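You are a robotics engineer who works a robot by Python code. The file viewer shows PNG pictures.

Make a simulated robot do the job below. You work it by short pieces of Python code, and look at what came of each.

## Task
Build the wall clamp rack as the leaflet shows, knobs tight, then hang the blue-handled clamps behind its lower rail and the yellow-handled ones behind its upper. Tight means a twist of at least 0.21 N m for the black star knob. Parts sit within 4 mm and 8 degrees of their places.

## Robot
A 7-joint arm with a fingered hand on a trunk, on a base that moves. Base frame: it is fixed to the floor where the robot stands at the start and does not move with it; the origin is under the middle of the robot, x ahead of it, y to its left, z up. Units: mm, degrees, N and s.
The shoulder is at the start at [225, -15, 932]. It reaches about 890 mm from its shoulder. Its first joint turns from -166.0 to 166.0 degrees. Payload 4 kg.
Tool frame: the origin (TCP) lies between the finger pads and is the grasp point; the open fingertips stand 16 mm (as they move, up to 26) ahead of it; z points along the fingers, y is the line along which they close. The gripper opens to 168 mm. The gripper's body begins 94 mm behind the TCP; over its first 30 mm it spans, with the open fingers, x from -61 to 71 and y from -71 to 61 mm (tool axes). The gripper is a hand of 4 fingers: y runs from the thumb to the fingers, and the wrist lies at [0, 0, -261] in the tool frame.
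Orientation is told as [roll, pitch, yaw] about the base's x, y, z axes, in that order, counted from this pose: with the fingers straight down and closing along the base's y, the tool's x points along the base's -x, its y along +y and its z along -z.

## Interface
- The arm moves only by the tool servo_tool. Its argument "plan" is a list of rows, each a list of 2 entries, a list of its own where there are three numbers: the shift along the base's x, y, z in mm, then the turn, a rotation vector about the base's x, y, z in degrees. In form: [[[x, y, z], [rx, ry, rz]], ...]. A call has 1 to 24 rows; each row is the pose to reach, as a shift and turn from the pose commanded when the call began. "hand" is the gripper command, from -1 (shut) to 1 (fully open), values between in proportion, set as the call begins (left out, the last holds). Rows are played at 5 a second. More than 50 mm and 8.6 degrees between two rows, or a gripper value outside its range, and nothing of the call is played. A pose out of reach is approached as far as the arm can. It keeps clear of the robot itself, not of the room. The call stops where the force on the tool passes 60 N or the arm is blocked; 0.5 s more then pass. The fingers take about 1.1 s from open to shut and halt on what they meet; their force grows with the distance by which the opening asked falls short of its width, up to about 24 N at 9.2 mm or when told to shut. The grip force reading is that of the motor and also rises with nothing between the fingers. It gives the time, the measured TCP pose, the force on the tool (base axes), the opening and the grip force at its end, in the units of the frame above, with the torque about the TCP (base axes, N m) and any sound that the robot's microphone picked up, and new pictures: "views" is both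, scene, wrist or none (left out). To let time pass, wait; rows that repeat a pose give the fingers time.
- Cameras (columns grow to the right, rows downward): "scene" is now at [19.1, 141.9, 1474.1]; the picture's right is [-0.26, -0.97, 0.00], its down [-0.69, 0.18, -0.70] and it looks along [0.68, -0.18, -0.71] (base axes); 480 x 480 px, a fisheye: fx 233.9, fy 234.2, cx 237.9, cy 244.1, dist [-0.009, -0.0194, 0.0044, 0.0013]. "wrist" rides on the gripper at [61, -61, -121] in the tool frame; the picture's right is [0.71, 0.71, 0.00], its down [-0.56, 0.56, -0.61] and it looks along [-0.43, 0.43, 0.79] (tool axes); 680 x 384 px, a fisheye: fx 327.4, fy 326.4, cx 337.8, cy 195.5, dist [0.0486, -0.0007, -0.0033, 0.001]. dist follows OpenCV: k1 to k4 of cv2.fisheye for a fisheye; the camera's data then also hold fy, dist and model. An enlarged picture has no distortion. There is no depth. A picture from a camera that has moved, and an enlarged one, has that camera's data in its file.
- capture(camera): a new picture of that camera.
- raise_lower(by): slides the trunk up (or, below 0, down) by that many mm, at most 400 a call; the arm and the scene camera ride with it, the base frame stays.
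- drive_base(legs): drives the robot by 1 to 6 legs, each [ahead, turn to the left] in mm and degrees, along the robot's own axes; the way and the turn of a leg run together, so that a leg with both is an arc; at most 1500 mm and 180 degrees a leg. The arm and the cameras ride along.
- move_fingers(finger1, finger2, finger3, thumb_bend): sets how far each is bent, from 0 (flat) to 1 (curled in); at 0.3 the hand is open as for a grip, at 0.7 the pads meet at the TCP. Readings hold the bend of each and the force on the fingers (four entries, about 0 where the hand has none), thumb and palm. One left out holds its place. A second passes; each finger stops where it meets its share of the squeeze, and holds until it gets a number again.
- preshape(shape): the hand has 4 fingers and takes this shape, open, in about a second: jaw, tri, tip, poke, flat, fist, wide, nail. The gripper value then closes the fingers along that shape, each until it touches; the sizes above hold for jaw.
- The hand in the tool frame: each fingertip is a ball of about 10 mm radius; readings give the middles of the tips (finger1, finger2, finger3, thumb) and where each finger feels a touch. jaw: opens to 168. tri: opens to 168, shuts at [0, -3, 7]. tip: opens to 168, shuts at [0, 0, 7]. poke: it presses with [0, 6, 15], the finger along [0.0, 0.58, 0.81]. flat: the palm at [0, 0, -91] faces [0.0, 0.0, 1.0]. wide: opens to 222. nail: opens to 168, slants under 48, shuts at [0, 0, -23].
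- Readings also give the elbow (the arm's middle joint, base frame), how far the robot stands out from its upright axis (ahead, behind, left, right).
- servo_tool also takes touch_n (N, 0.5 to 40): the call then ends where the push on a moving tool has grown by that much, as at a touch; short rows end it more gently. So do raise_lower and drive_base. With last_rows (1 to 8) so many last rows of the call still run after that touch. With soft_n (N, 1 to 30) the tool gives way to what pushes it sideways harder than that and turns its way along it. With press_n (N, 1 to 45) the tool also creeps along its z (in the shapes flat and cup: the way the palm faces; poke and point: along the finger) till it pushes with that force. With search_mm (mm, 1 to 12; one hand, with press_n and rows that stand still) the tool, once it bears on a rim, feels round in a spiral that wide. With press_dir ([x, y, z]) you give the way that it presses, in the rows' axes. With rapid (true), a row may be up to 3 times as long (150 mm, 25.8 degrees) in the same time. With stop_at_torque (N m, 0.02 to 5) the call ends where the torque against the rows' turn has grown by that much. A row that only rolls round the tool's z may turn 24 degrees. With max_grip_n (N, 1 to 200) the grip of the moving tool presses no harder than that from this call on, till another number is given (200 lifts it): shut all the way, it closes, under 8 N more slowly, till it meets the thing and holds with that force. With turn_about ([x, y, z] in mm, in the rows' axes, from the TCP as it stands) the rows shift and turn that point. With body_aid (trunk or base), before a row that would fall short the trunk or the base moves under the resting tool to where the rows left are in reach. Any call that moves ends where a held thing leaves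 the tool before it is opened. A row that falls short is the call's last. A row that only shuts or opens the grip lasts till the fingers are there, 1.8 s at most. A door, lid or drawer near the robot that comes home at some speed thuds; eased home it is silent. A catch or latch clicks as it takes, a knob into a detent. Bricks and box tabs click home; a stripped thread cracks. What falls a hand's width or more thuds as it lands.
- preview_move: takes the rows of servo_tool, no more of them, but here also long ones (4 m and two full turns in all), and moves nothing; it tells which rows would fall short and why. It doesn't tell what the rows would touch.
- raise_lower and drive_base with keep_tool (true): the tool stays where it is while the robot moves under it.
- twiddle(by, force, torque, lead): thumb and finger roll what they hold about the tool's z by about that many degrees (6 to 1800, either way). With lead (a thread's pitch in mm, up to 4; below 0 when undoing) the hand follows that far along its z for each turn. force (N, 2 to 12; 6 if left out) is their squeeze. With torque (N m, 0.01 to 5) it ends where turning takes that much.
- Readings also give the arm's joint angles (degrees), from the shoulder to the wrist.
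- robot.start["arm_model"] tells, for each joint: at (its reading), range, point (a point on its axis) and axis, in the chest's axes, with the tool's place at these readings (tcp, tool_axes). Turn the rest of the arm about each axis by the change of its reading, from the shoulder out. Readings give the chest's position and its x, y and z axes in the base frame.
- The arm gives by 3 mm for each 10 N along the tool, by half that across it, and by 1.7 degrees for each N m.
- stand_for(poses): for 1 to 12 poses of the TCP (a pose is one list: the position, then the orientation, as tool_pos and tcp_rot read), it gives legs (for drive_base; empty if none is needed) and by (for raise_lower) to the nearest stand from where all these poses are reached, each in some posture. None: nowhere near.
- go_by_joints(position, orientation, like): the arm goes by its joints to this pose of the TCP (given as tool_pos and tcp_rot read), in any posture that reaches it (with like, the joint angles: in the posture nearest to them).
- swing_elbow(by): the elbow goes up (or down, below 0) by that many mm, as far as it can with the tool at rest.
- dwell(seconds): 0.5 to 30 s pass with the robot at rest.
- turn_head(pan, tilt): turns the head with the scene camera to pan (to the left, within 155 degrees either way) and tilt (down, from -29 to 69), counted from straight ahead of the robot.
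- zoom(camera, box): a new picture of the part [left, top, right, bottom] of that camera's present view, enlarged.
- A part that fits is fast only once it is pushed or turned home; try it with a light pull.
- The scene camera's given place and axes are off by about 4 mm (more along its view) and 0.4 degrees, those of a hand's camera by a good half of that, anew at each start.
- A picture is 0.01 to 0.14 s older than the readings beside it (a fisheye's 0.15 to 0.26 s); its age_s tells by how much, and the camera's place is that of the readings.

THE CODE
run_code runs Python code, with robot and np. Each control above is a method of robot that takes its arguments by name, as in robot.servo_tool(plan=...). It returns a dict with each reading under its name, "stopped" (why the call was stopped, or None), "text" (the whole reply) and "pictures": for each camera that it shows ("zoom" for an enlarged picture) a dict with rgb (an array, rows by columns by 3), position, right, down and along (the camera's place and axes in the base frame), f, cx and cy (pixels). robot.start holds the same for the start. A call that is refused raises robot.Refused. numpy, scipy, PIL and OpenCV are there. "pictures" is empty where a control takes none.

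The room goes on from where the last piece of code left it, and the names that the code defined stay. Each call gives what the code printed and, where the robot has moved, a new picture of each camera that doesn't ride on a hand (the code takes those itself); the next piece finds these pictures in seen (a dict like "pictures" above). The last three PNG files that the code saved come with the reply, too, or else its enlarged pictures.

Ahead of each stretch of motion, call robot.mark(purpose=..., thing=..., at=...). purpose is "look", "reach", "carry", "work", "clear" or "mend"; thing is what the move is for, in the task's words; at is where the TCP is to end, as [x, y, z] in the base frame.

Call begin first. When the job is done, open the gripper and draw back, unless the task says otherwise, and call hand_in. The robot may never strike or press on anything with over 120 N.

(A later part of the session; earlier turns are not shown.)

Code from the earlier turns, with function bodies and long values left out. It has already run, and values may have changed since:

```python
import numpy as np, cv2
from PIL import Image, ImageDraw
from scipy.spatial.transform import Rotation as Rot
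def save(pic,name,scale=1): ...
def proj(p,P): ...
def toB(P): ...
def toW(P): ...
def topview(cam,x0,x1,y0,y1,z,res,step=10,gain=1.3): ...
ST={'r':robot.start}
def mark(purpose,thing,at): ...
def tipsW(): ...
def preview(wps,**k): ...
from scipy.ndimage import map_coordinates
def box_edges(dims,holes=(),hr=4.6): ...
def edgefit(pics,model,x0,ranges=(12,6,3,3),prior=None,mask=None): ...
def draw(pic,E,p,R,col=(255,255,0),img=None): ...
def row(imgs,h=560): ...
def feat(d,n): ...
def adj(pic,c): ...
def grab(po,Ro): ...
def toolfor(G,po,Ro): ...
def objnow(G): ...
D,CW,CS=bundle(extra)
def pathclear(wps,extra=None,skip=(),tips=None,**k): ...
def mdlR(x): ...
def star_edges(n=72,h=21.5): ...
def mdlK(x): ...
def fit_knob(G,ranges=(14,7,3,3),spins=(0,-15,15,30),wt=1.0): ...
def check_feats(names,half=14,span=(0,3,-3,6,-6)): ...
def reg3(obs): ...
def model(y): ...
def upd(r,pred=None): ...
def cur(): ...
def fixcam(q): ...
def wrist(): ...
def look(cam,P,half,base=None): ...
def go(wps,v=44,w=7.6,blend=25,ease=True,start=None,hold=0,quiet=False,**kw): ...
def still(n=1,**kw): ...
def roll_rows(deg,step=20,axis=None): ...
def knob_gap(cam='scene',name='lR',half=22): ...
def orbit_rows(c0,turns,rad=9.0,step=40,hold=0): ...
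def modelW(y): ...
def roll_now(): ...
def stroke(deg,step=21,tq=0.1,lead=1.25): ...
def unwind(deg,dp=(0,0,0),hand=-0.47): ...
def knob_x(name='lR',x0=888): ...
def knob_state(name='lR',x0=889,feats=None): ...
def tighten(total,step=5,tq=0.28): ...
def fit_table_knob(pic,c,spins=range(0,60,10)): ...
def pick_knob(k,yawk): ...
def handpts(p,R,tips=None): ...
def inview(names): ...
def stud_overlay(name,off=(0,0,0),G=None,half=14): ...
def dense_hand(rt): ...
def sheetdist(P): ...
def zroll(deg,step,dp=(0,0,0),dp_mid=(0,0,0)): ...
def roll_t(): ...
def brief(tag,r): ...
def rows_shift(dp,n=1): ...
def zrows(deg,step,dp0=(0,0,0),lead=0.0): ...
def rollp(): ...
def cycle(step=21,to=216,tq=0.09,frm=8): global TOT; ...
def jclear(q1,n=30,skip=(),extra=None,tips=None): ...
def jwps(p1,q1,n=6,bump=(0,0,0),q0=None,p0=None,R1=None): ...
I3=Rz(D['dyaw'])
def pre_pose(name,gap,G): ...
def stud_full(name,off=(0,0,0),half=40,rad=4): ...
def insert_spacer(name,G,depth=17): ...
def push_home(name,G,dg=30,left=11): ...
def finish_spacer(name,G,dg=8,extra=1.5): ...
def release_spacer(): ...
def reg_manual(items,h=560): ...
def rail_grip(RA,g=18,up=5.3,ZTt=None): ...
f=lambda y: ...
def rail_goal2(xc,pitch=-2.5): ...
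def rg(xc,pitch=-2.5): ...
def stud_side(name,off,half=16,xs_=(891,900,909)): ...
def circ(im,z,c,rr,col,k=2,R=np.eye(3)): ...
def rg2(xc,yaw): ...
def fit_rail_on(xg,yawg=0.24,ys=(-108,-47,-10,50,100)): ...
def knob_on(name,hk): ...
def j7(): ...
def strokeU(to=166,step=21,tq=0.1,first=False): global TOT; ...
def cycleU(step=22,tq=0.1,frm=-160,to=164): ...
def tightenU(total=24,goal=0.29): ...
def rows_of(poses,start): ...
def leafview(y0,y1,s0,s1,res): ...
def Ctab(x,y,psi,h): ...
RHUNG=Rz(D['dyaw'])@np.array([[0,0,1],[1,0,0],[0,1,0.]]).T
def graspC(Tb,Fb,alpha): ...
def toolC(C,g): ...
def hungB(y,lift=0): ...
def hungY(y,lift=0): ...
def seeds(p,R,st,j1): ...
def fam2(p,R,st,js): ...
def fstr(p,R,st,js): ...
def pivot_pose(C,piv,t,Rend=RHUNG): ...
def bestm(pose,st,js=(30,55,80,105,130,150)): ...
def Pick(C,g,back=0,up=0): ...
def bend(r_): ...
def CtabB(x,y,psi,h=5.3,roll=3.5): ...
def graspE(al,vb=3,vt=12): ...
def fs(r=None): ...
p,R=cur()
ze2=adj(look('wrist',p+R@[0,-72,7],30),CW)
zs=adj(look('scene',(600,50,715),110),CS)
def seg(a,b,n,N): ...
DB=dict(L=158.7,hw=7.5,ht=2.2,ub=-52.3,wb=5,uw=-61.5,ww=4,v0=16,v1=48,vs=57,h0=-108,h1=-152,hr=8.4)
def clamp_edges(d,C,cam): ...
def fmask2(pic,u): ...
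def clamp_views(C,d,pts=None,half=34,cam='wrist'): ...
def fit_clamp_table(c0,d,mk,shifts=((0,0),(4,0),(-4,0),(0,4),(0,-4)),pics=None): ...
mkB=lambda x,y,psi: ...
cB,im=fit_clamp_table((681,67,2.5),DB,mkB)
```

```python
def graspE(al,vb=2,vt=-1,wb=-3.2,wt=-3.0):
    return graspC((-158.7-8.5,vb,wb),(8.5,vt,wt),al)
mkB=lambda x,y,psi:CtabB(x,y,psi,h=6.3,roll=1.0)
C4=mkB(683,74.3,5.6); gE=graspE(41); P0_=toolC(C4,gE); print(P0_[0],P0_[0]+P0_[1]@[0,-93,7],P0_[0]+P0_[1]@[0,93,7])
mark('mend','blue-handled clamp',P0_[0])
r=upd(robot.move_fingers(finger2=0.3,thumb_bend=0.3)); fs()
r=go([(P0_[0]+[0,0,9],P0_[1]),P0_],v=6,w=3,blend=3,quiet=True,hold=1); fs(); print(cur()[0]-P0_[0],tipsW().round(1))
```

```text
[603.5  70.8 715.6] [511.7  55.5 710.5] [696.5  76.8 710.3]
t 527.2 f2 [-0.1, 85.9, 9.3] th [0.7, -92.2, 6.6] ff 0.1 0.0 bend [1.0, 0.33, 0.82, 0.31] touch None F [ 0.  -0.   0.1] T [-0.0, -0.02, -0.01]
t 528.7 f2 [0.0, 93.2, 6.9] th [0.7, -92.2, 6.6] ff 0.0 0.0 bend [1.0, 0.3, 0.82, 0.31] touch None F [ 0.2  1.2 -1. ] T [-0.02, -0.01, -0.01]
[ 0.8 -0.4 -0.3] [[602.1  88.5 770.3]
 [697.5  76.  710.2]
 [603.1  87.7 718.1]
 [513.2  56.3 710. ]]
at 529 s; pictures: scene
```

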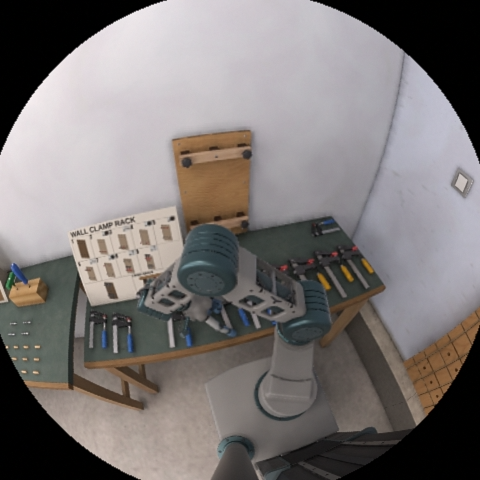

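```python
def tw():
    r=ST['r']; p,R=cur(); tc=r.get('touch')
    if tc:
        for i,n in ((1,'f2'),(3,'th')):
            if tc[i] is not None: print('  ',n,'contact-centre (W)',(R@(np.array(tc[i])-r['fingertips'][i])).round(1),'at',(p+R@tc[i]).round(1))
r=upd(robot.move_fingers(finger2=0.52,thumb_bend=0.345)); fs(); tw()
r=upd(robot.dwell(seconds=0.6)); fs(); tw()
p,R=cur(); ze2=adj(look('wrist',p+R@[0,-76,7],22),CW)
Image.fromarray(np.clip(ze2['rgb']*1.3,0,255).astype('u1')).save('w.png')
```

```text
t 530.0 f2 [-0.2, 87.8, 8.9] th [0.1, -84.9, 7.0] ff 9.6 10.4 bend [1.0, 0.32, 0.82, 0.35] touch ([0.2, 80.6, 6.7], [-0.3, -78.0, 5.3]) F [ 0.3 -0.   0.8] T [-0.0, -0.1, -0.01]
   f2 contact-centre (W) [-7.4  1.   1.4] at [684.3  74.2 710.3]
   th contact-centre (W) [6.8 1.6 1.5] at [526.6  57.4 711.5]
t 530.6 f2 [0.6, 89.0, 8.4] th [-0.1, -83.4, 6.7] ff 9.8 10.8 bend [1.0, 0.32, 0.82, 0.34] touch ([0.5, 82.6, 5.5], [0.4, -77.2, 6.0]) F [-1.  -0.2  0.9] T [0.01, -0.09, -0.04]
   f2 contact-centre (W) [-6.6  1.2  2.2] at [686.2  75.5 710.9]
   th contact-centre (W) [6.1 1.5 0.2] at [527.4  57.5 710.6]
at 531 s; pictures: scene, w.png
```

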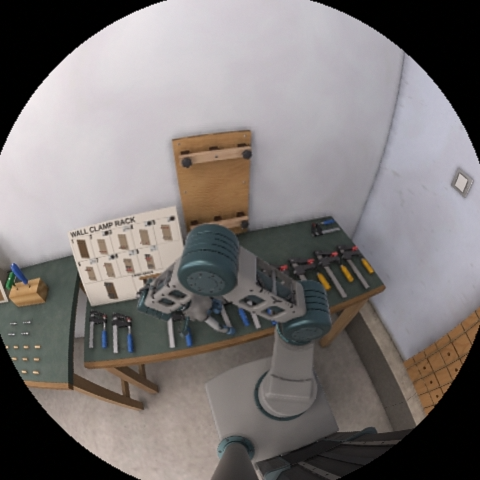

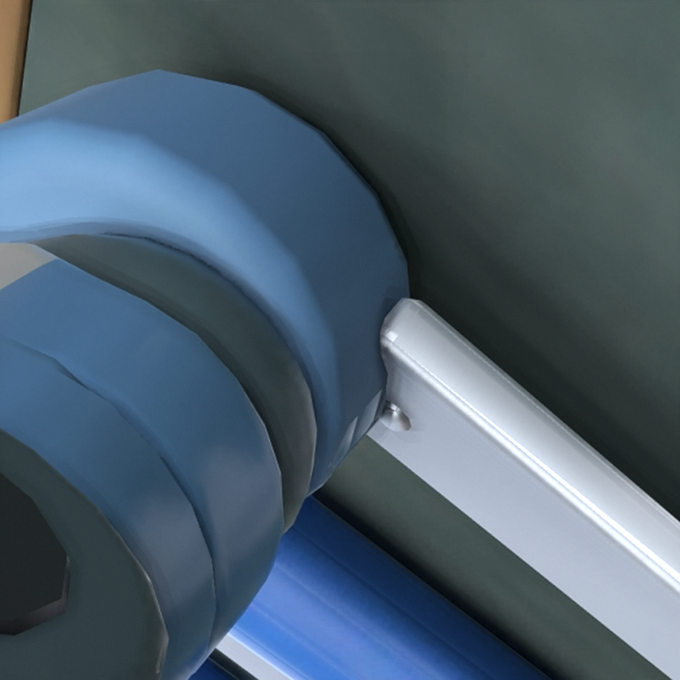

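```python
p,R=cur(); Gc=grab(*C4)
mark('carry','blue-handled clamp',toolC(hungB(66),gE)[0])
r=go([(p+[0,0,24],R)],v=6,hold=3,quiet=True); fs(); tw(); print(r['stopped'])
p,R=cur(); ze2=adj(look('wrist',p+R@[0,-60,15],40),CW)
zs=adj(look('scene',(600,50,725),110),CS)
Image.fromarray(row([np.clip(ze2['rgb']*1.3,0,255).astype('u1'),np.clip(zs['rgb']*1.5,0,255).astype('u1')],680)).save('w.png'); save(wrist(),'w2.png',2)
```

```text
t 532.4 f2 [0.6, 89.0, 8.4] th [-0.4, -81.9, 8.0] ff 8.6 8.9 bend [1.0, 0.32, 0.82, 0.34] touch ([0.9, 82.2, 5.8], [1.2, -77.0, 6.5]) F [ 0.2  0.  -1.5] T [0.01, 0.05, -0.02]
   f2 contact-centre (W) [-7.   1.2  1.8] at [686.4  76.1 733.5]
   th contact-centre (W) [4.6 2.7 0. ] at [528.2  58.4 733.4]
None
at 532 s; pictures: scene, w.png, w2.png
```

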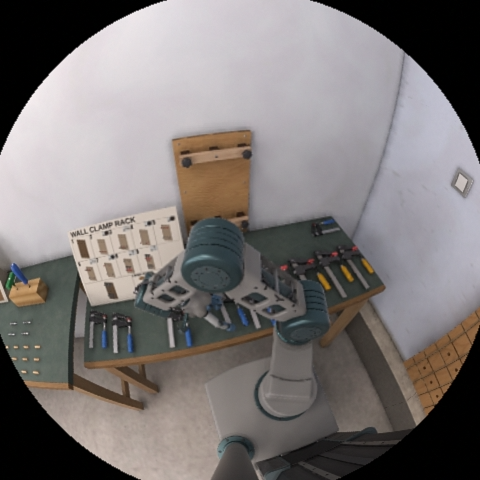

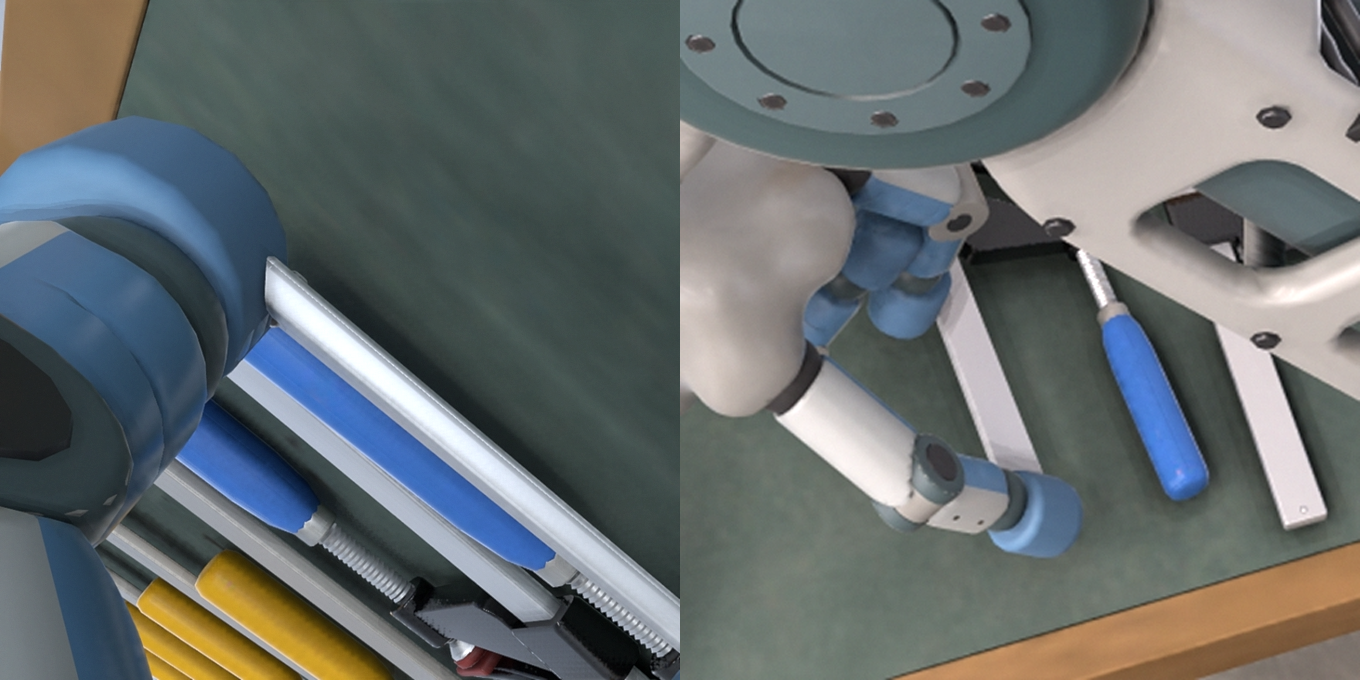

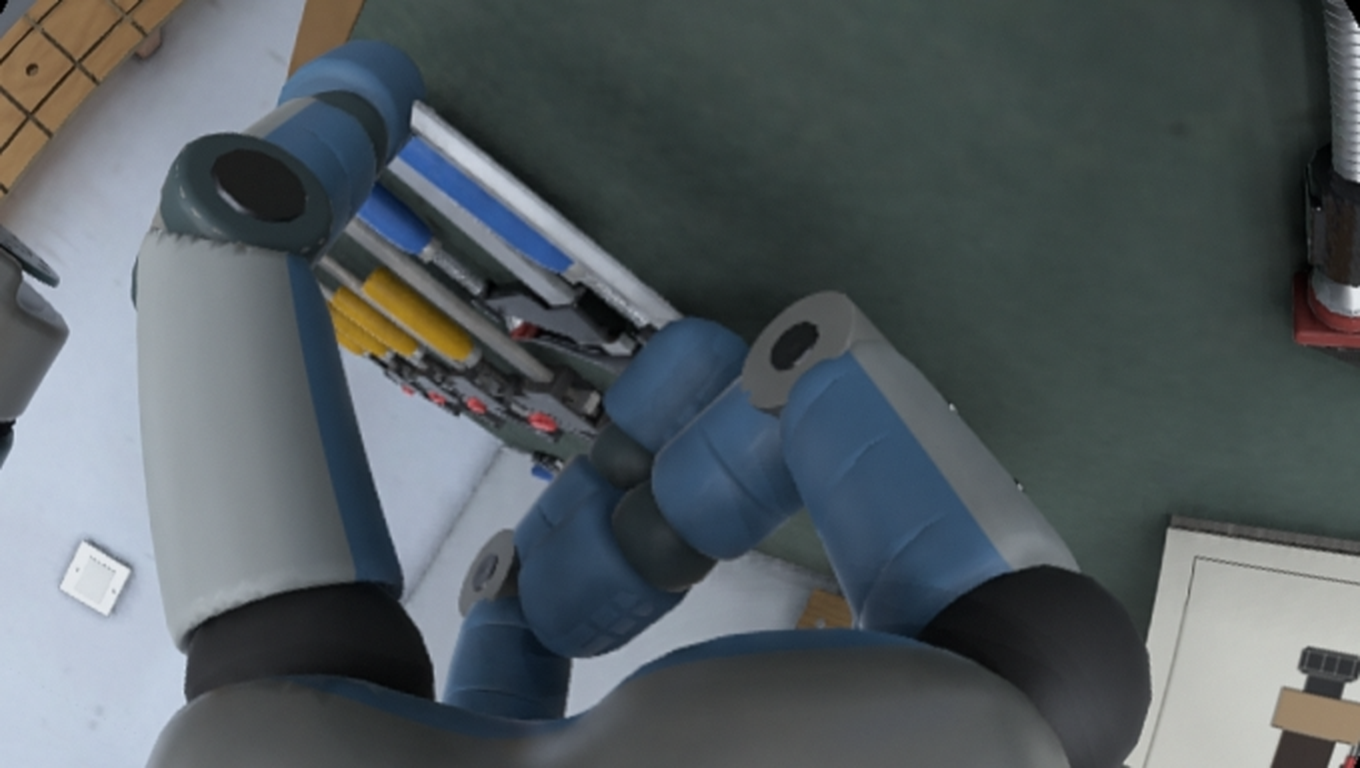

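```python
p,R=cur(); c0=p+R@[0,0,7]; ax=R[:,1]
def rollpose(c0,R,dy,dz,dg,dx=0):
    Rn=Rot.from_rotvec(R[:,1]*dg,degrees=True).as_matrix()@R; return c0+[dx,dy,dz]-Rn@[0,0,7],Rn
print(rollpose(c0,R,0,0,42)[1][:,2],rollpose(c0,R,0,0,-42)[1][:,2])
sg=1 if abs(rollpose(c0,R,0,0,42)[1][2,2])>0.95 else -1
wps=[rollpose(c0,R,-4,12,sg*5),rollpose(c0,R,-9,24,sg*20),rollpose(c0,R,-12,38,sg*40,5),rollpose(c0,R,-12,62,sg*52,15)]
pv=preview(wps,v=12,w=6,blend=6)
r=go(wps,v=12,w=6,blend=6,hold=3,quiet=True); fs(); tw(); print(r['stopped'],np.round(r['joint angles']))
zs=adj(look('scene',(620,50,760),130),CS)
Image.fromarray(row([np.clip(wrist()['rgb']*1.3,0,255).astype('u1'),np.clip(zs['rgb']*1.5,0,255).astype('u1')],600)).save('w.png')
```

```text
[-0.  0. -1.] [ 0.1 -1.  -0.1]
11 rows; every row is in reach
fingertips at the last pose, as now bent (base frame): [[615.0, 106.0, 850.0], [693.0, 160.0, 794.0], [605.0, 145.0, 818.0], [527.0, 118.0, 795.0]]
t 535.3 f2 [0.6, 89.0, 8.4] th [-0.4, -81.9, 8.0] ff 8.3 8.6 bend [1.0, 0.32, 0.82, 0.34] touch ([0.8, 81.7, 6.4], [1.1, -76.0, 7.4]) F [-0.   0.2 -1.5] T [0.01, 0.04, -0.03]
   f2 contact-centre (W) [-7.2 -0.9  2.1] at [700.3  63.7 797. ]
   th contact-centre (W) [5.7 2.  0.8] at [543.4  47.3 797.1]
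None [ 64. -92.  11. 116. -15.  50.  33.]
at 535 s; pictures: scene, w.png
```

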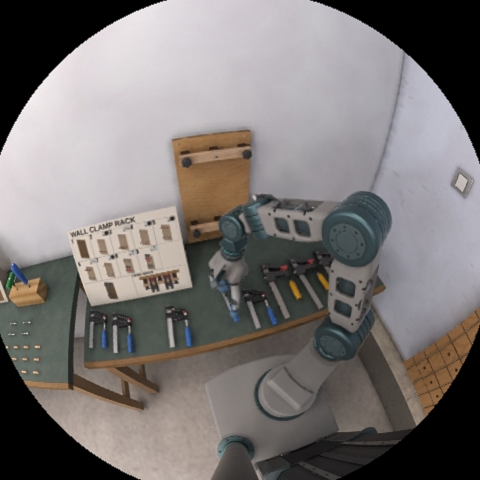

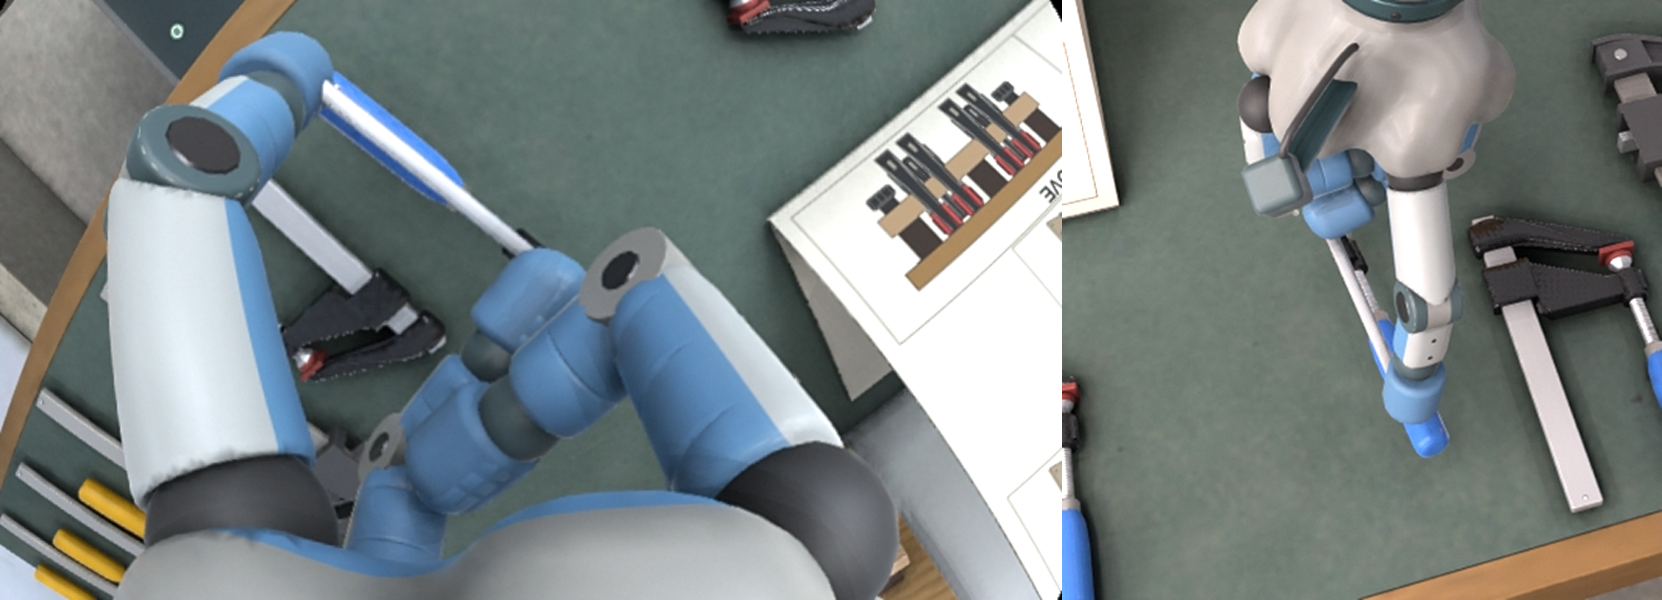

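```python
def held_from(y,d):
    """y=(x_top,z_top,x_bot,z_bot,y_top,alpha): the bar's axis in the tool frame"""
    a=np.array([y[0],y[4],y[1]]); u=np.array([y[0]-y[2],d['L'],y[1]-y[3]]); u/=np.linalg.norm(u)
    al=np.radians(y[5]); v=np.array([-np.cos(al),0,np.sin(al)]); v-=u*(v@u); v/=np.linalg.norm(v)
    return a,np.array([u,v,np.cross(u,v)]).T
def fit_held_clamp(y0,d,cams=('wrist',),alphas=(0,-6,6),sig=(1.5,1.5,1.5,1.5,1.5,15)):
    C0=objnow(held_from(y0,d)); pics=clamp_views(C0,d,pts=[(-d['L']+22,25,0),(d['ub']-35,25,0)],half=38); cam=toW(pics[0]['position'])
    f=lambda y:(lambda C:(clamp_edges(d,C,cam),C[0],C[1]))(objnow(held_from(y,d))); best=None
    for da in alphas:
        y,e,n=edgefit(pics,f,np.array(y0)+[0,0,0,0,0,da],ranges=(24,12,6,3),mask=fmask2,prior=lambda y:(y-y0)/np.array(sig)*3)
        if best is None or n-10*e>best[2]-10*best[1]: best=(y,e,n)
    print('held',best); y=best[0]; ims=[draw(q,*f(y)) for q in pics]
    if 'scene' in cams:
        C=objnow(held_from(y,d)); q=adj(look('scene',C[0]+C[1]@[-d['L']/2,25,0],110),CS); ims.append(draw(q,clamp_edges(d,C,toW(q['position'])),*C))
    return y,row(ims,560)
tc=ST['r']['touch']
y0=np.array([tc[1][0]-0.4,tc[1][2]+1,tc[3][0]+0.8,tc[3][2]-2,(tc[1][1]+tc[3][1])/2+DB['L']/2,66.])
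print(held_from(y0,DB)[1], gE[1].T)
yH,im=fit_held_clamp(y0,DB,cams=('wrist','scene')); Image.fromarray(im).save('w.png')
```

```text
[[-0.  -0.4  0.9]
 [ 1.  -0.   0. ]
 [ 0.   0.9  0.4]] [[-0.  -0.8  0.7]
 [ 1.  -0.   0. ]
 [ 0.   0.7  0.8]]
held (array([ 5.6,  7.3,  3.7,  5.2, 82.2, 60.9]), 0.13988065231818092, 166)
at 535 s; pictures: w.png
```

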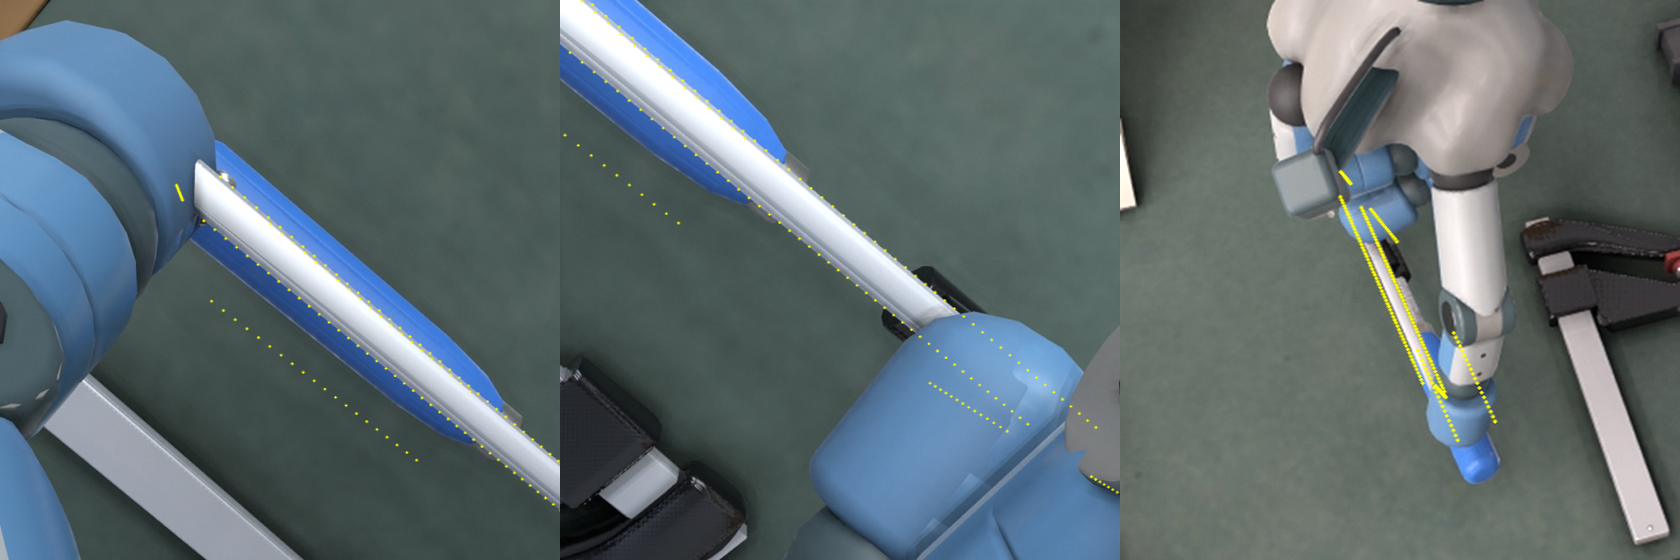

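```python
def fit_held_clamp(y0,d,cams=('wrist',),arange=22,sig=(1.5,1.5,1.5,1.5,0.6,15),hue='blue'):
    y0=np.array(y0,float); C0=objnow(held_from(y0,d)); pics=clamp_views(C0,d,pts=[(-d['L']+22,25,0),(d['ub']-35,25,0)],half=38); cam=toW(pics[0]['position'])
    fb=lambda y:(lambda C:(clamp_edges(d,C,cam)[:2],C[0],C[1]))(objnow(held_from(y,d)))
    f=lambda y:(lambda C:([e for i,e in enumerate(clamp_edges(d,C,cam)) if i in(0,1,5,6)],C[0],C[1]))(objnow(held_from(y,d)))
    pri=lambda y:(y-y0)/np.array(sig)*3; best=None
    for dx in (0,3,-3):
        y,e,n=edgefit(pics,fb,y0+[dx,0,dx,0,0,0],ranges=(24,12,6,3),mask=fmask2,prior=lambda y:np.r_[pri(y),(y[5]-y0[5])*5])
        if best is None or n-10*e>best[2]-10*best[1]: best=(y,e,n)
    y=best[0]
    def col(q):
        im=cv2.GaussianBlur(q['rgb'].astype('f4'),(0,0),1.5)
        return ((im[...,2]>1.75*im[...,1])&(im[...,2]>60) if hue=='blue' else (im[...,0]>2.2*im[...,2])&(im[...,1]>1.6*im[...,2])).astype('f4')
    M=[col(q) for q in pics]; sc=[]; al=np.arange(y0[5]-arange,y0[5]+arange,0.5)
    for a in al:
        C=objnow(held_from(np.r_[y[:5],a],d)); c=C[1].T@(cam-C[0]); e=c[1:]-[d['vs'],0]; e/=np.linalg.norm(e); n=np.array([-e[1],e[0]]); s_=0
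        for k,wt in ((0.8,1),(-0.8,1),(0.4,.5),(-0.4,.5),(1.2,-1),(-1.2,-1)):
            P=np.c_[np.linspace(d['h0'],d['h1'],16),np.tile([d['vs'],0]+k*d['hr']*n,(16,1))]
            for q,m in zip(pics,M):
                u=proj(q,toB(C[0]+P@C[1].T)); s_+=wt*map_coordinates(m,[u[:,1],u[:,0]],order=1,mode='constant').sum()
        sc.append(s_)
    sc=np.array(sc); y[5]=al[sc>=sc.max()-0.5].mean(); y1=y.copy()
    y,e,n=edgefit(pics,f,y,ranges=(6,3),mask=fmask2,prior=pri)
    print('held',y.round(1),'scan %.1f'%y1[5],round(e,2),n); ims=[draw(q,*f(y)) for q in pics]
    if 'scene' in cams:
        C=objnow(held_from(y,d)); q=adj(look('scene',C[0]+C[1]@[-d['L']/2,25,0],110),CS); ims.append(draw(q,clamp_edges(d,C,toW(q['position'])),*C))
    return y,row(ims,560)
y0=np.array([1,8,1.5,8,82.2,66.])
yH,im=fit_held_clamp(y0,DB,cams=('wrist','scene')); Image.fromarray(im).save('w.png')
```

```text
held [ 12.3  -7.4  14.1 -17.4  82.2  67.9] scan 69.0 0.14 147
at 535 s; pictures: w.png
```

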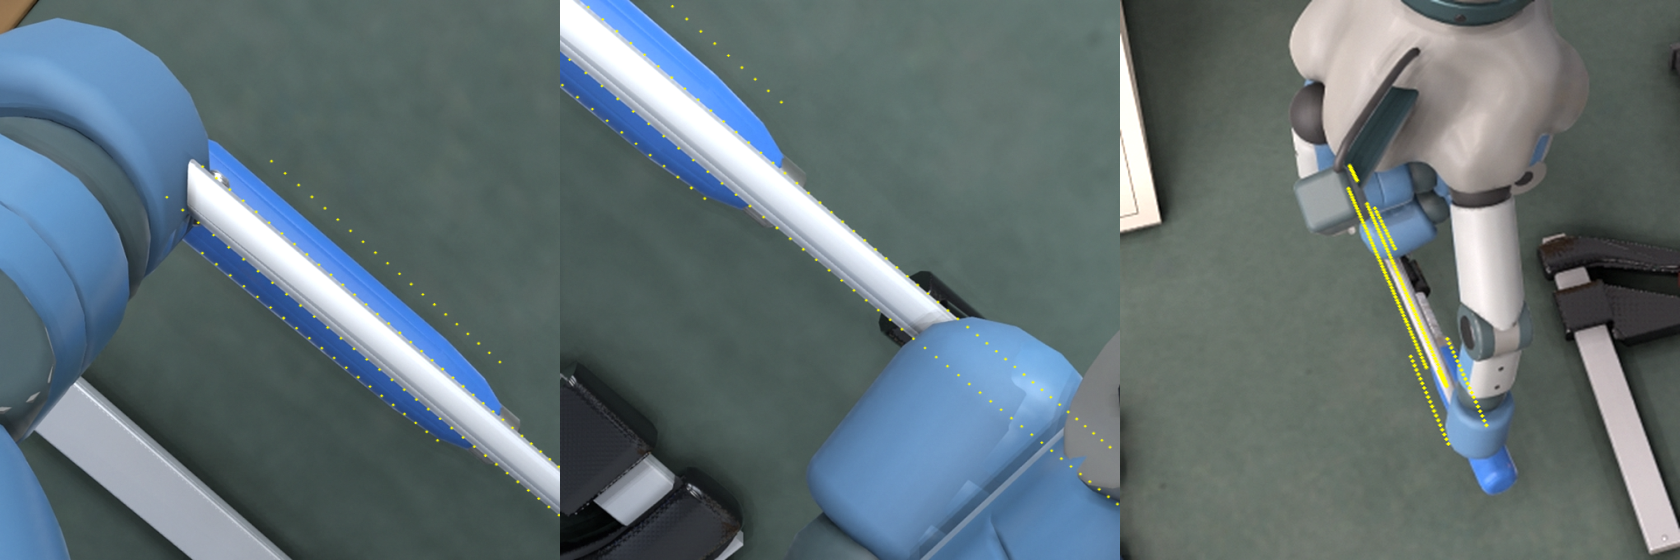

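```python
DB.update(ht=2.8,hr=8.2)
def fit_held_clamp(y0,d,cams=('wrist',),arange=22,hue='blue',views=None):
    y0=np.array(y0,float); C0=objnow(held_from(y0,d)); pics=clamp_views(C0,d,pts=views or [(-d['L']+22,25,0),(d['ub']-35,25,0)],half=38); cam=toW(pics[0]['position'])
    a0=np.radians(65); wd=np.array([np.sin(a0),np.cos(a0)])
    Y=lambda x:np.r_[y0[:2]+x[0]*wd,y0[2:4]+x[1]*wd,y0[4],x[2]]
    mk=lambda idx:(lambda x:(lambda C:([e for i,e in enumerate(clamp_edges(d,C,cam)) if i in idx],C[0],C[1]))(objnow(held_from(Y(x),d))))
    best=None
    for dx in (0,3,-3):
        x,e,n=edgefit(pics,mk((0,1)),[dx,dx,y0[5]],ranges=(24,12,6,3),mask=fmask2,prior=lambda x:[(x[2]-y0[5])*5])
        if best is None or n-10*e>best[2]-10*best[1]: best=(x,e,n)
    x=best[0]
    def col(q):
        im=cv2.GaussianBlur(q['rgb'].astype('f4'),(0,0),1.5)
        return ((im[...,2]>1.75*im[...,1])&(im[...,2]>60) if hue=='blue' else (im[...,0]>2.2*im[...,2])&(im[...,1]>1.6*im[...,2])).astype('f4')
    M=[col(q) for q in pics]; sc=[]; al=np.arange(y0[5]-arange,y0[5]+arange,0.5)
    for a in al:
        C=objnow(held_from(Y([x[0],x[1],a]),d)); c=C[1].T@(cam-C[0]); e=c[1:]-[d['vs'],0]; e/=np.linalg.norm(e); n=np.array([-e[1],e[0]]); s_=0
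        for k,wt in ((0.8,1),(-0.8,1),(0.4,.3),(-0.4,.3),(1.2,-1),(-1.2,-1)):
            P=np.c_[np.linspace(d['h0'],d['h1'],16),np.tile([d['vs'],0]+k*d['hr']*n,(16,1))]
            for q,m in zip(pics,M):
                u=proj(q,toB(C[0]+P@C[1].T)); s_+=wt*map_coordinates(m,[u[:,1],u[:,0]],order=1,mode='constant').sum()
        sc.append(s_)
    sc=np.array(sc); x[2]=al[sc>=sc.max()-0.5].mean(); x1=x.copy(); f=mk((0,1,5,6))
    x,e,n=edgefit(pics,f,x,ranges=(6,3),mask=fmask2); y=Y(x)
    print('held',y.round(1),'shift',x[:2].round(1),'scan %.1f'%x1[2],round(e,2),n); ims=[draw(q,*f(x)) for q in pics]
    if 'scene' in cams:
        C=objnow(held_from(y,d)); q=adj(look('scene',C[0]+C[1]@[-d['L']/2,25,0],110),CS); ims.append(draw(q,clamp_edges(d,C,toW(q['position'])),*C))
    return y,row(ims,560)
y0=np.array([0.5,7.5,1.5,6.5,82.2,66.])
yH,im=fit_held_clamp(y0,DB,cams=('wrist','scene')); Image.fromarray(im).save('w.png')
```

```text
held [ 4.8  9.5  3.   7.2 82.2 66.3] shift [4.7 1.7] scan 67.0 0.23 181
at 535 s; pictures: w.png
```

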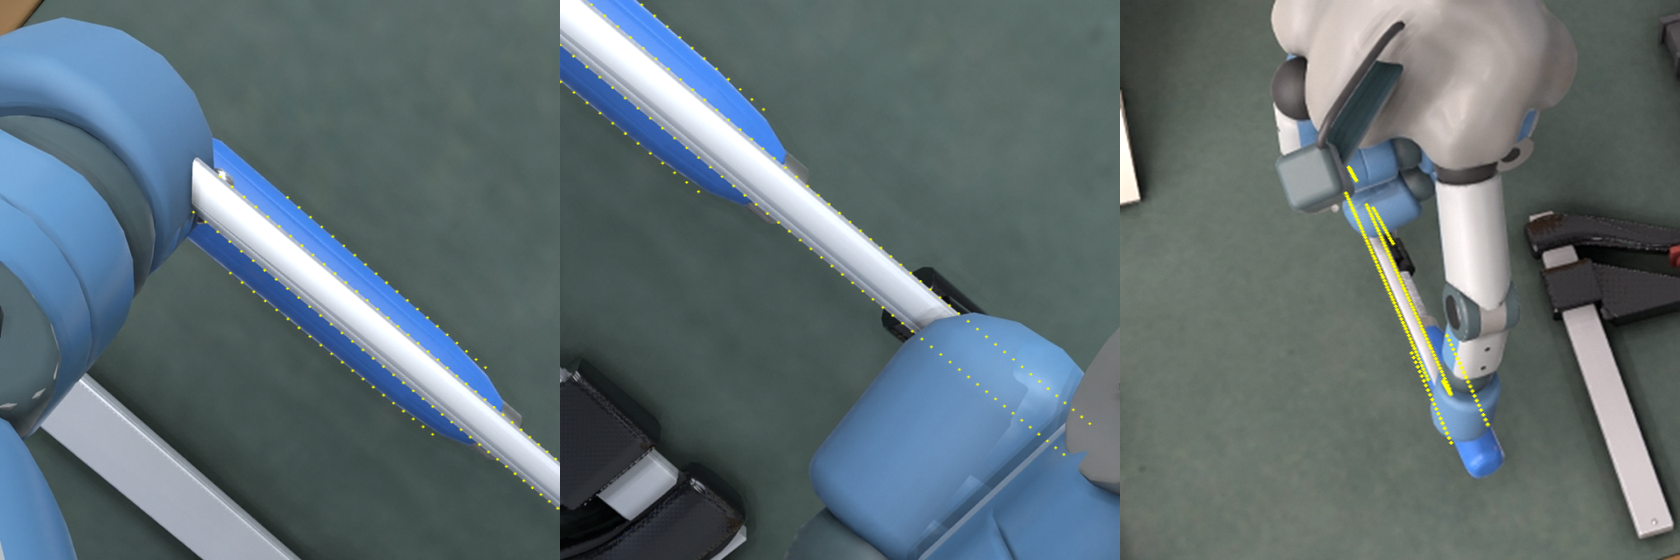

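```python
def clamp_pts(G,d):
    P=[(u,0,0,7) for u in np.linspace(-5,-d['L']+5,12)]+[(u,d['vs'],0,d['hr']) for u in np.linspace(-40,d['h1']-4,10)]+[(-12,25,0,7),(d['uw']+7,25,0,7),(d['uw']+7,42,0,7)]
    P=np.array(P,float); return np.c_[G[0]+P[:,:3]@G[1].T,P[:,3]]
def slotB(y,lift=0,x=875.): return np.array([x-y*np.radians(D['dyaw']),y,834.6+61.5+lift]),RHUNG
def slerpR(Ra,Rb,t): return Rot.from_rotvec(t*Rot.from_matrix(Rb@Ra.T).as_rotvec()).as_matrix()@Ra
GH=held_from(yH,DB); p,R=cur()
Pu=toolfor(GH,*slotB(66,112,868)); Pd=toolfor(GH,*slotB(66,0)); print(Pu[0],Pu[1][:,2],Pd[0])
wps=[(np.array([700,58,880]),slerpR(R,Pu[1],0.45)),(Pu[0]+[-50,0,4],slerpR(R,Pu[1],0.93)),Pu]
b=pathclear(wps,extra=clamp_pts(GH,DB)); pathclear([Pd],start=Pu); pv=preview(wps+[Pd])
if 'every row' in pv['text'] and min(v[0] for v in b.values())>4:
    r=go(wps,v=34,w=6.5,hold=2,quiet=True); fs(); tw(); print(r['stopped'],np.round(r['joint angles']))
    yH2,im=fit_held_clamp(np.r_[y0[:5],yH[5]],DB,cams=('wrist','scene')); Image.fromarray(im).save('w.png'); save(wrist(),'w2.png',2)
```

```text
[861.7  59.1 925.7] [0.9 0.4 0. ] [868.7  59.1 813.7]
clear: knL 5@1.0 railL 7@0.9 board 12@1.0 spL 14@1.0 lL 25@1.0
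clear: knL 3@0.2 railL 9@0.2 lL 18@0.2 table 19@0.9 lM 27@0.8
16 rows; every row is in reach
fingertips at the last pose, as now bent (base frame): [[821.0, 130.0, 811.0], [859.0, 180.0, 902.0], [835.0, 179.0, 812.0], [861.0, 183.0, 731.0]]
t 539.2 f2 [0.2, 87.7, 8.8] th [-0.4, -81.9, 8.0] ff 7.1 9.0 bend [1.0, 0.33, 0.82, 0.34] touch ([1.0, 81.0, 8.4], [1.3, -76.6, 8.1]) F [ 0.1  0.3 -1.8] T [-0.01, 0.05, -0.01]
   f2 contact-centre (W) [-0.6  0.7 -6.7] at [ 868.8   61.4 1006.3]
   th contact-centre (W) [-0.7  1.5  5.3] at [870.4  64.5 848.7]
None [ 70. -91.  30. 123.  -7. -64.  -5.]
held [ 4.8  9.5  3.7  7.5 82.2 53.7] shift [4.7 2.5] scan 54.8 0.84 71
at 539 s; pictures: scene, w.png, w2.png
```

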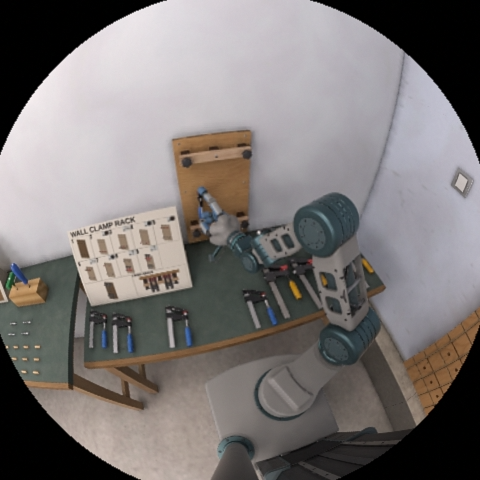

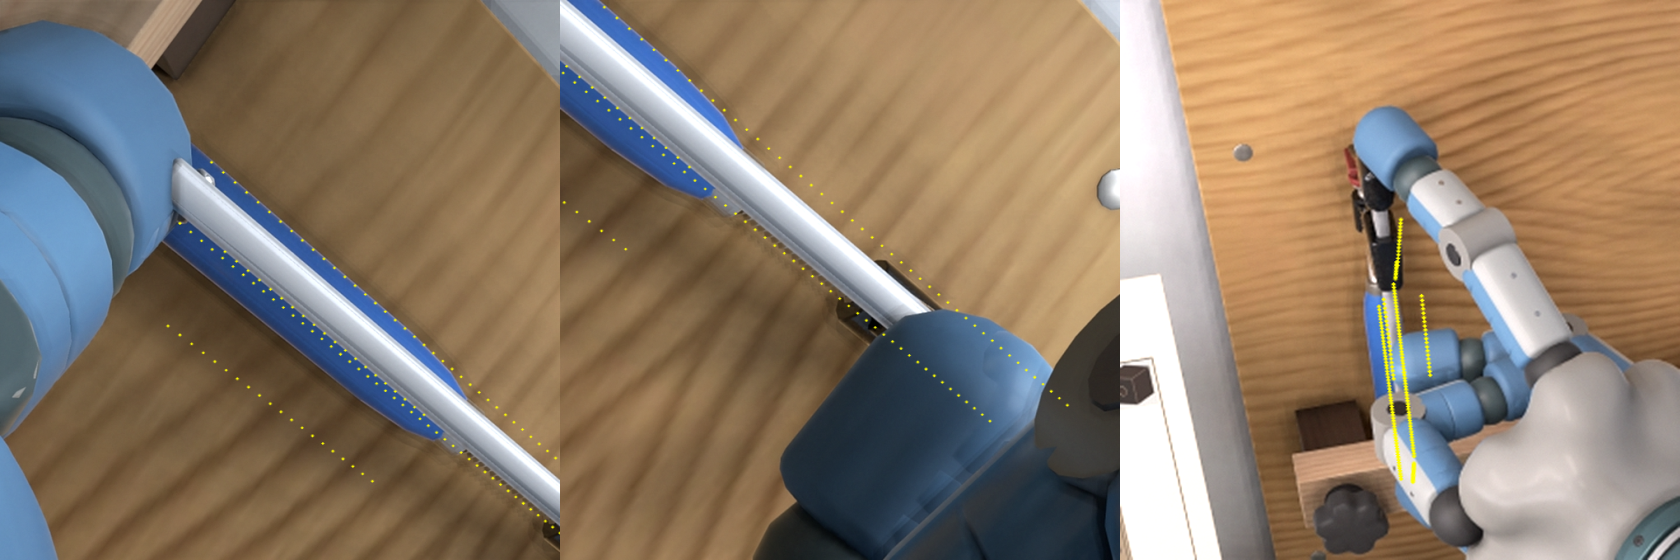

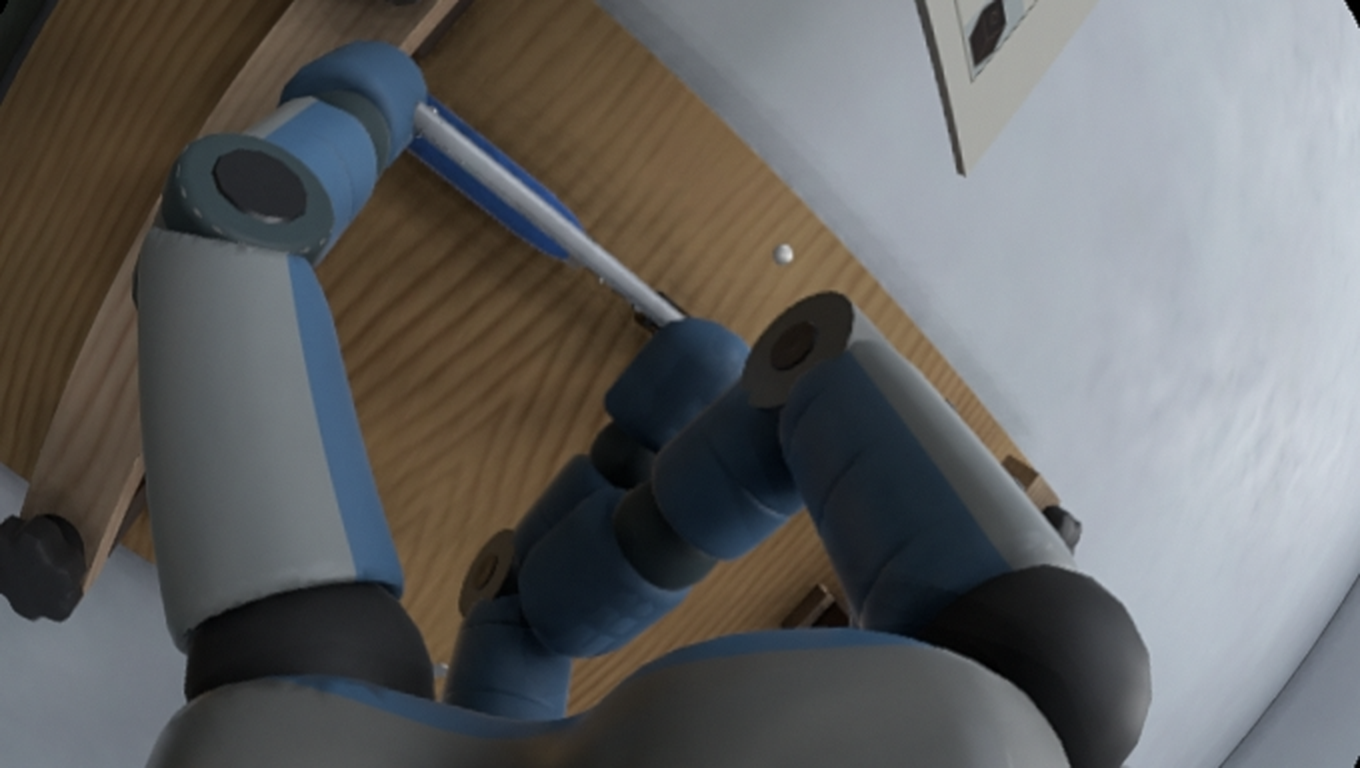

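```python
def rack_edges(row_='l'):
    c=(feat(D,row_+'Lb')+feat(D,row_+'Rb'))/2; out=[(box_edges((20,230,28)),c+I3@[-42,0,-0.6],I3)]
    for n in 'LMR': out.append((box_edges((32,28,28)),feat(D,row_+n+'b')+I3@[-16,0,-0.6],I3))
    return out
def overlay(q,C=None,d=None,row_='l',off=(0,0,0),gain=1.5):
    im=np.clip(q['rgb']*gain,0,255).astype('u1')
    for E,p,R in rack_edges(row_): im=draw(q,E,p+off,R,col=(255,0,0),img=im)
    if C is not None: im=draw(q,clamp_edges(d,C,toW(q['position'])),*C,img=im)
    return im
C=objnow(GH); print(C[0],Rot.from_matrix(C[1]@RHUNG.T).as_rotvec(degrees=True))
q1_=adj(look('wrist',C[0]+C[1]@[-140,30,0],45),CW); q2_=adj(look('scene',(900,60,880),100),CS)
Image.fromarray(row([overlay(q1_,C,DB),overlay(q2_,C,DB,gain=1.1)],800)).save('w.png')
o,ims=check_feats(['scML'])
```

```text
[ 868.2   65.2 1007.5] [ 0.2 -0.2 -0.1]
scML off [ 0.4 -2.7] r 3.93 0.58 21
at 539 s; pictures: w.png
```

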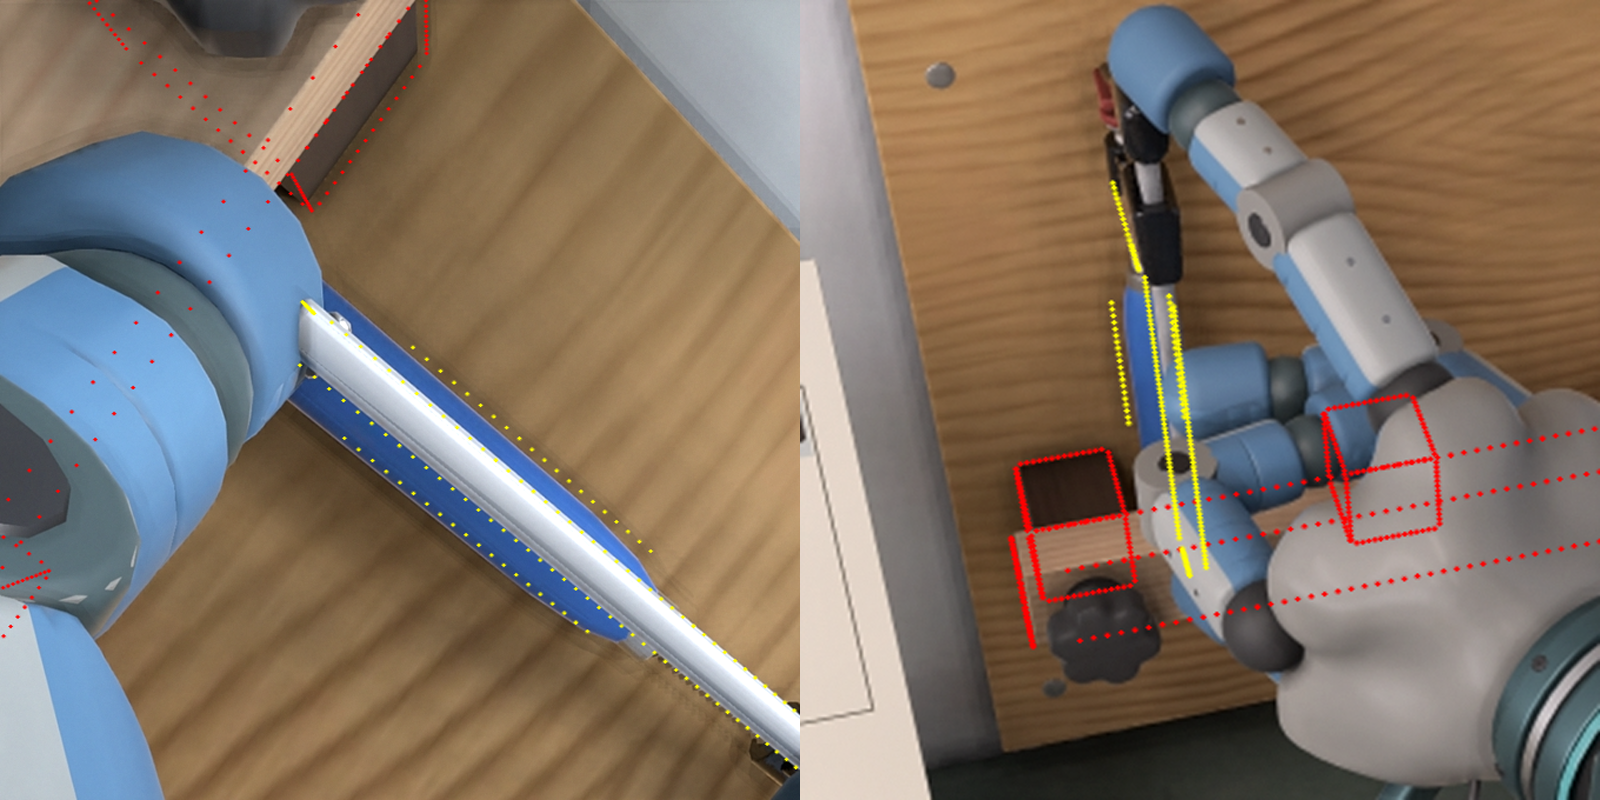

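```python
yH[5]=65.3; GH=held_from(yH,DB); dY=1.0; dZ=-2.2
def sl(y,lift,x): 
    return toolfor(GH,*slotB(y+dY,lift+dZ,x))
wps=[sl(66,102,871),sl(66,35,872),sl(66,8,874.5)]
r=go(wps,v=22,blend=8,quiet=True); fs(); print(r['stopped'])
r=go([sl(66,-2.5,875)],start=ST['cmd'],v=3.5,ease=False,hold=3,quiet=True); fs(); tw(); print(r['stopped'],np.round(r['joint angles']))
C=objnow(GH); print(C[0],Rot.from_matrix(C[1]@RHUNG.T).as_rotvec(degrees=True))
q1_=adj(look('wrist',C[0]+C[1]@[-110,20,0],55),CW); q2_=adj(look('scene',(900,60,830),90),CS)
Image.fromarray(row([overlay(q1_,C,DB,off=(0,0,dZ)),overlay(q2_,C,DB,gain=1.2)],800)).save('w.png')
```

```text
t 541.1 f2 [0.3, 86.7, 9.2] th [-0.4, -81.9, 8.0] ff 7.7 8.7 bend [1.0, 0.33, 0.82, 0.34] touch ([1.4, 80.8, 4.1], [0.6, -76.3, 8.0]) F [-1.  -0.2 -1.2] T [-0.02, -0.02, -0.04]
None
t 542.6 f2 [0.3, 90.7, 8.3] th [0.8, -79.4, 8.0] ff 10.4 5.9 bend [1.0, 0.32, 0.82, 0.35] touch ([1.0, 83.9, 2.3], [1.1, -72.8, 7.8]) F [-0.7 -0.1  4.2] T [0.02, -0.22, -0.01]
   f2 contact-centre (W) [-5.6 -1.8 -6.9] at [868.5  60.8 896.2]
   th contact-centre (W) [-0.4  0.1  6.6] at [876.5  65.2 739.7]
None [ 81. -96.  58. 103. -34. -70. -32.]
[873.5  67.3 894.7] [-0.2 -0.6  0.2]
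at 543 s; pictures: scene, w.png
```

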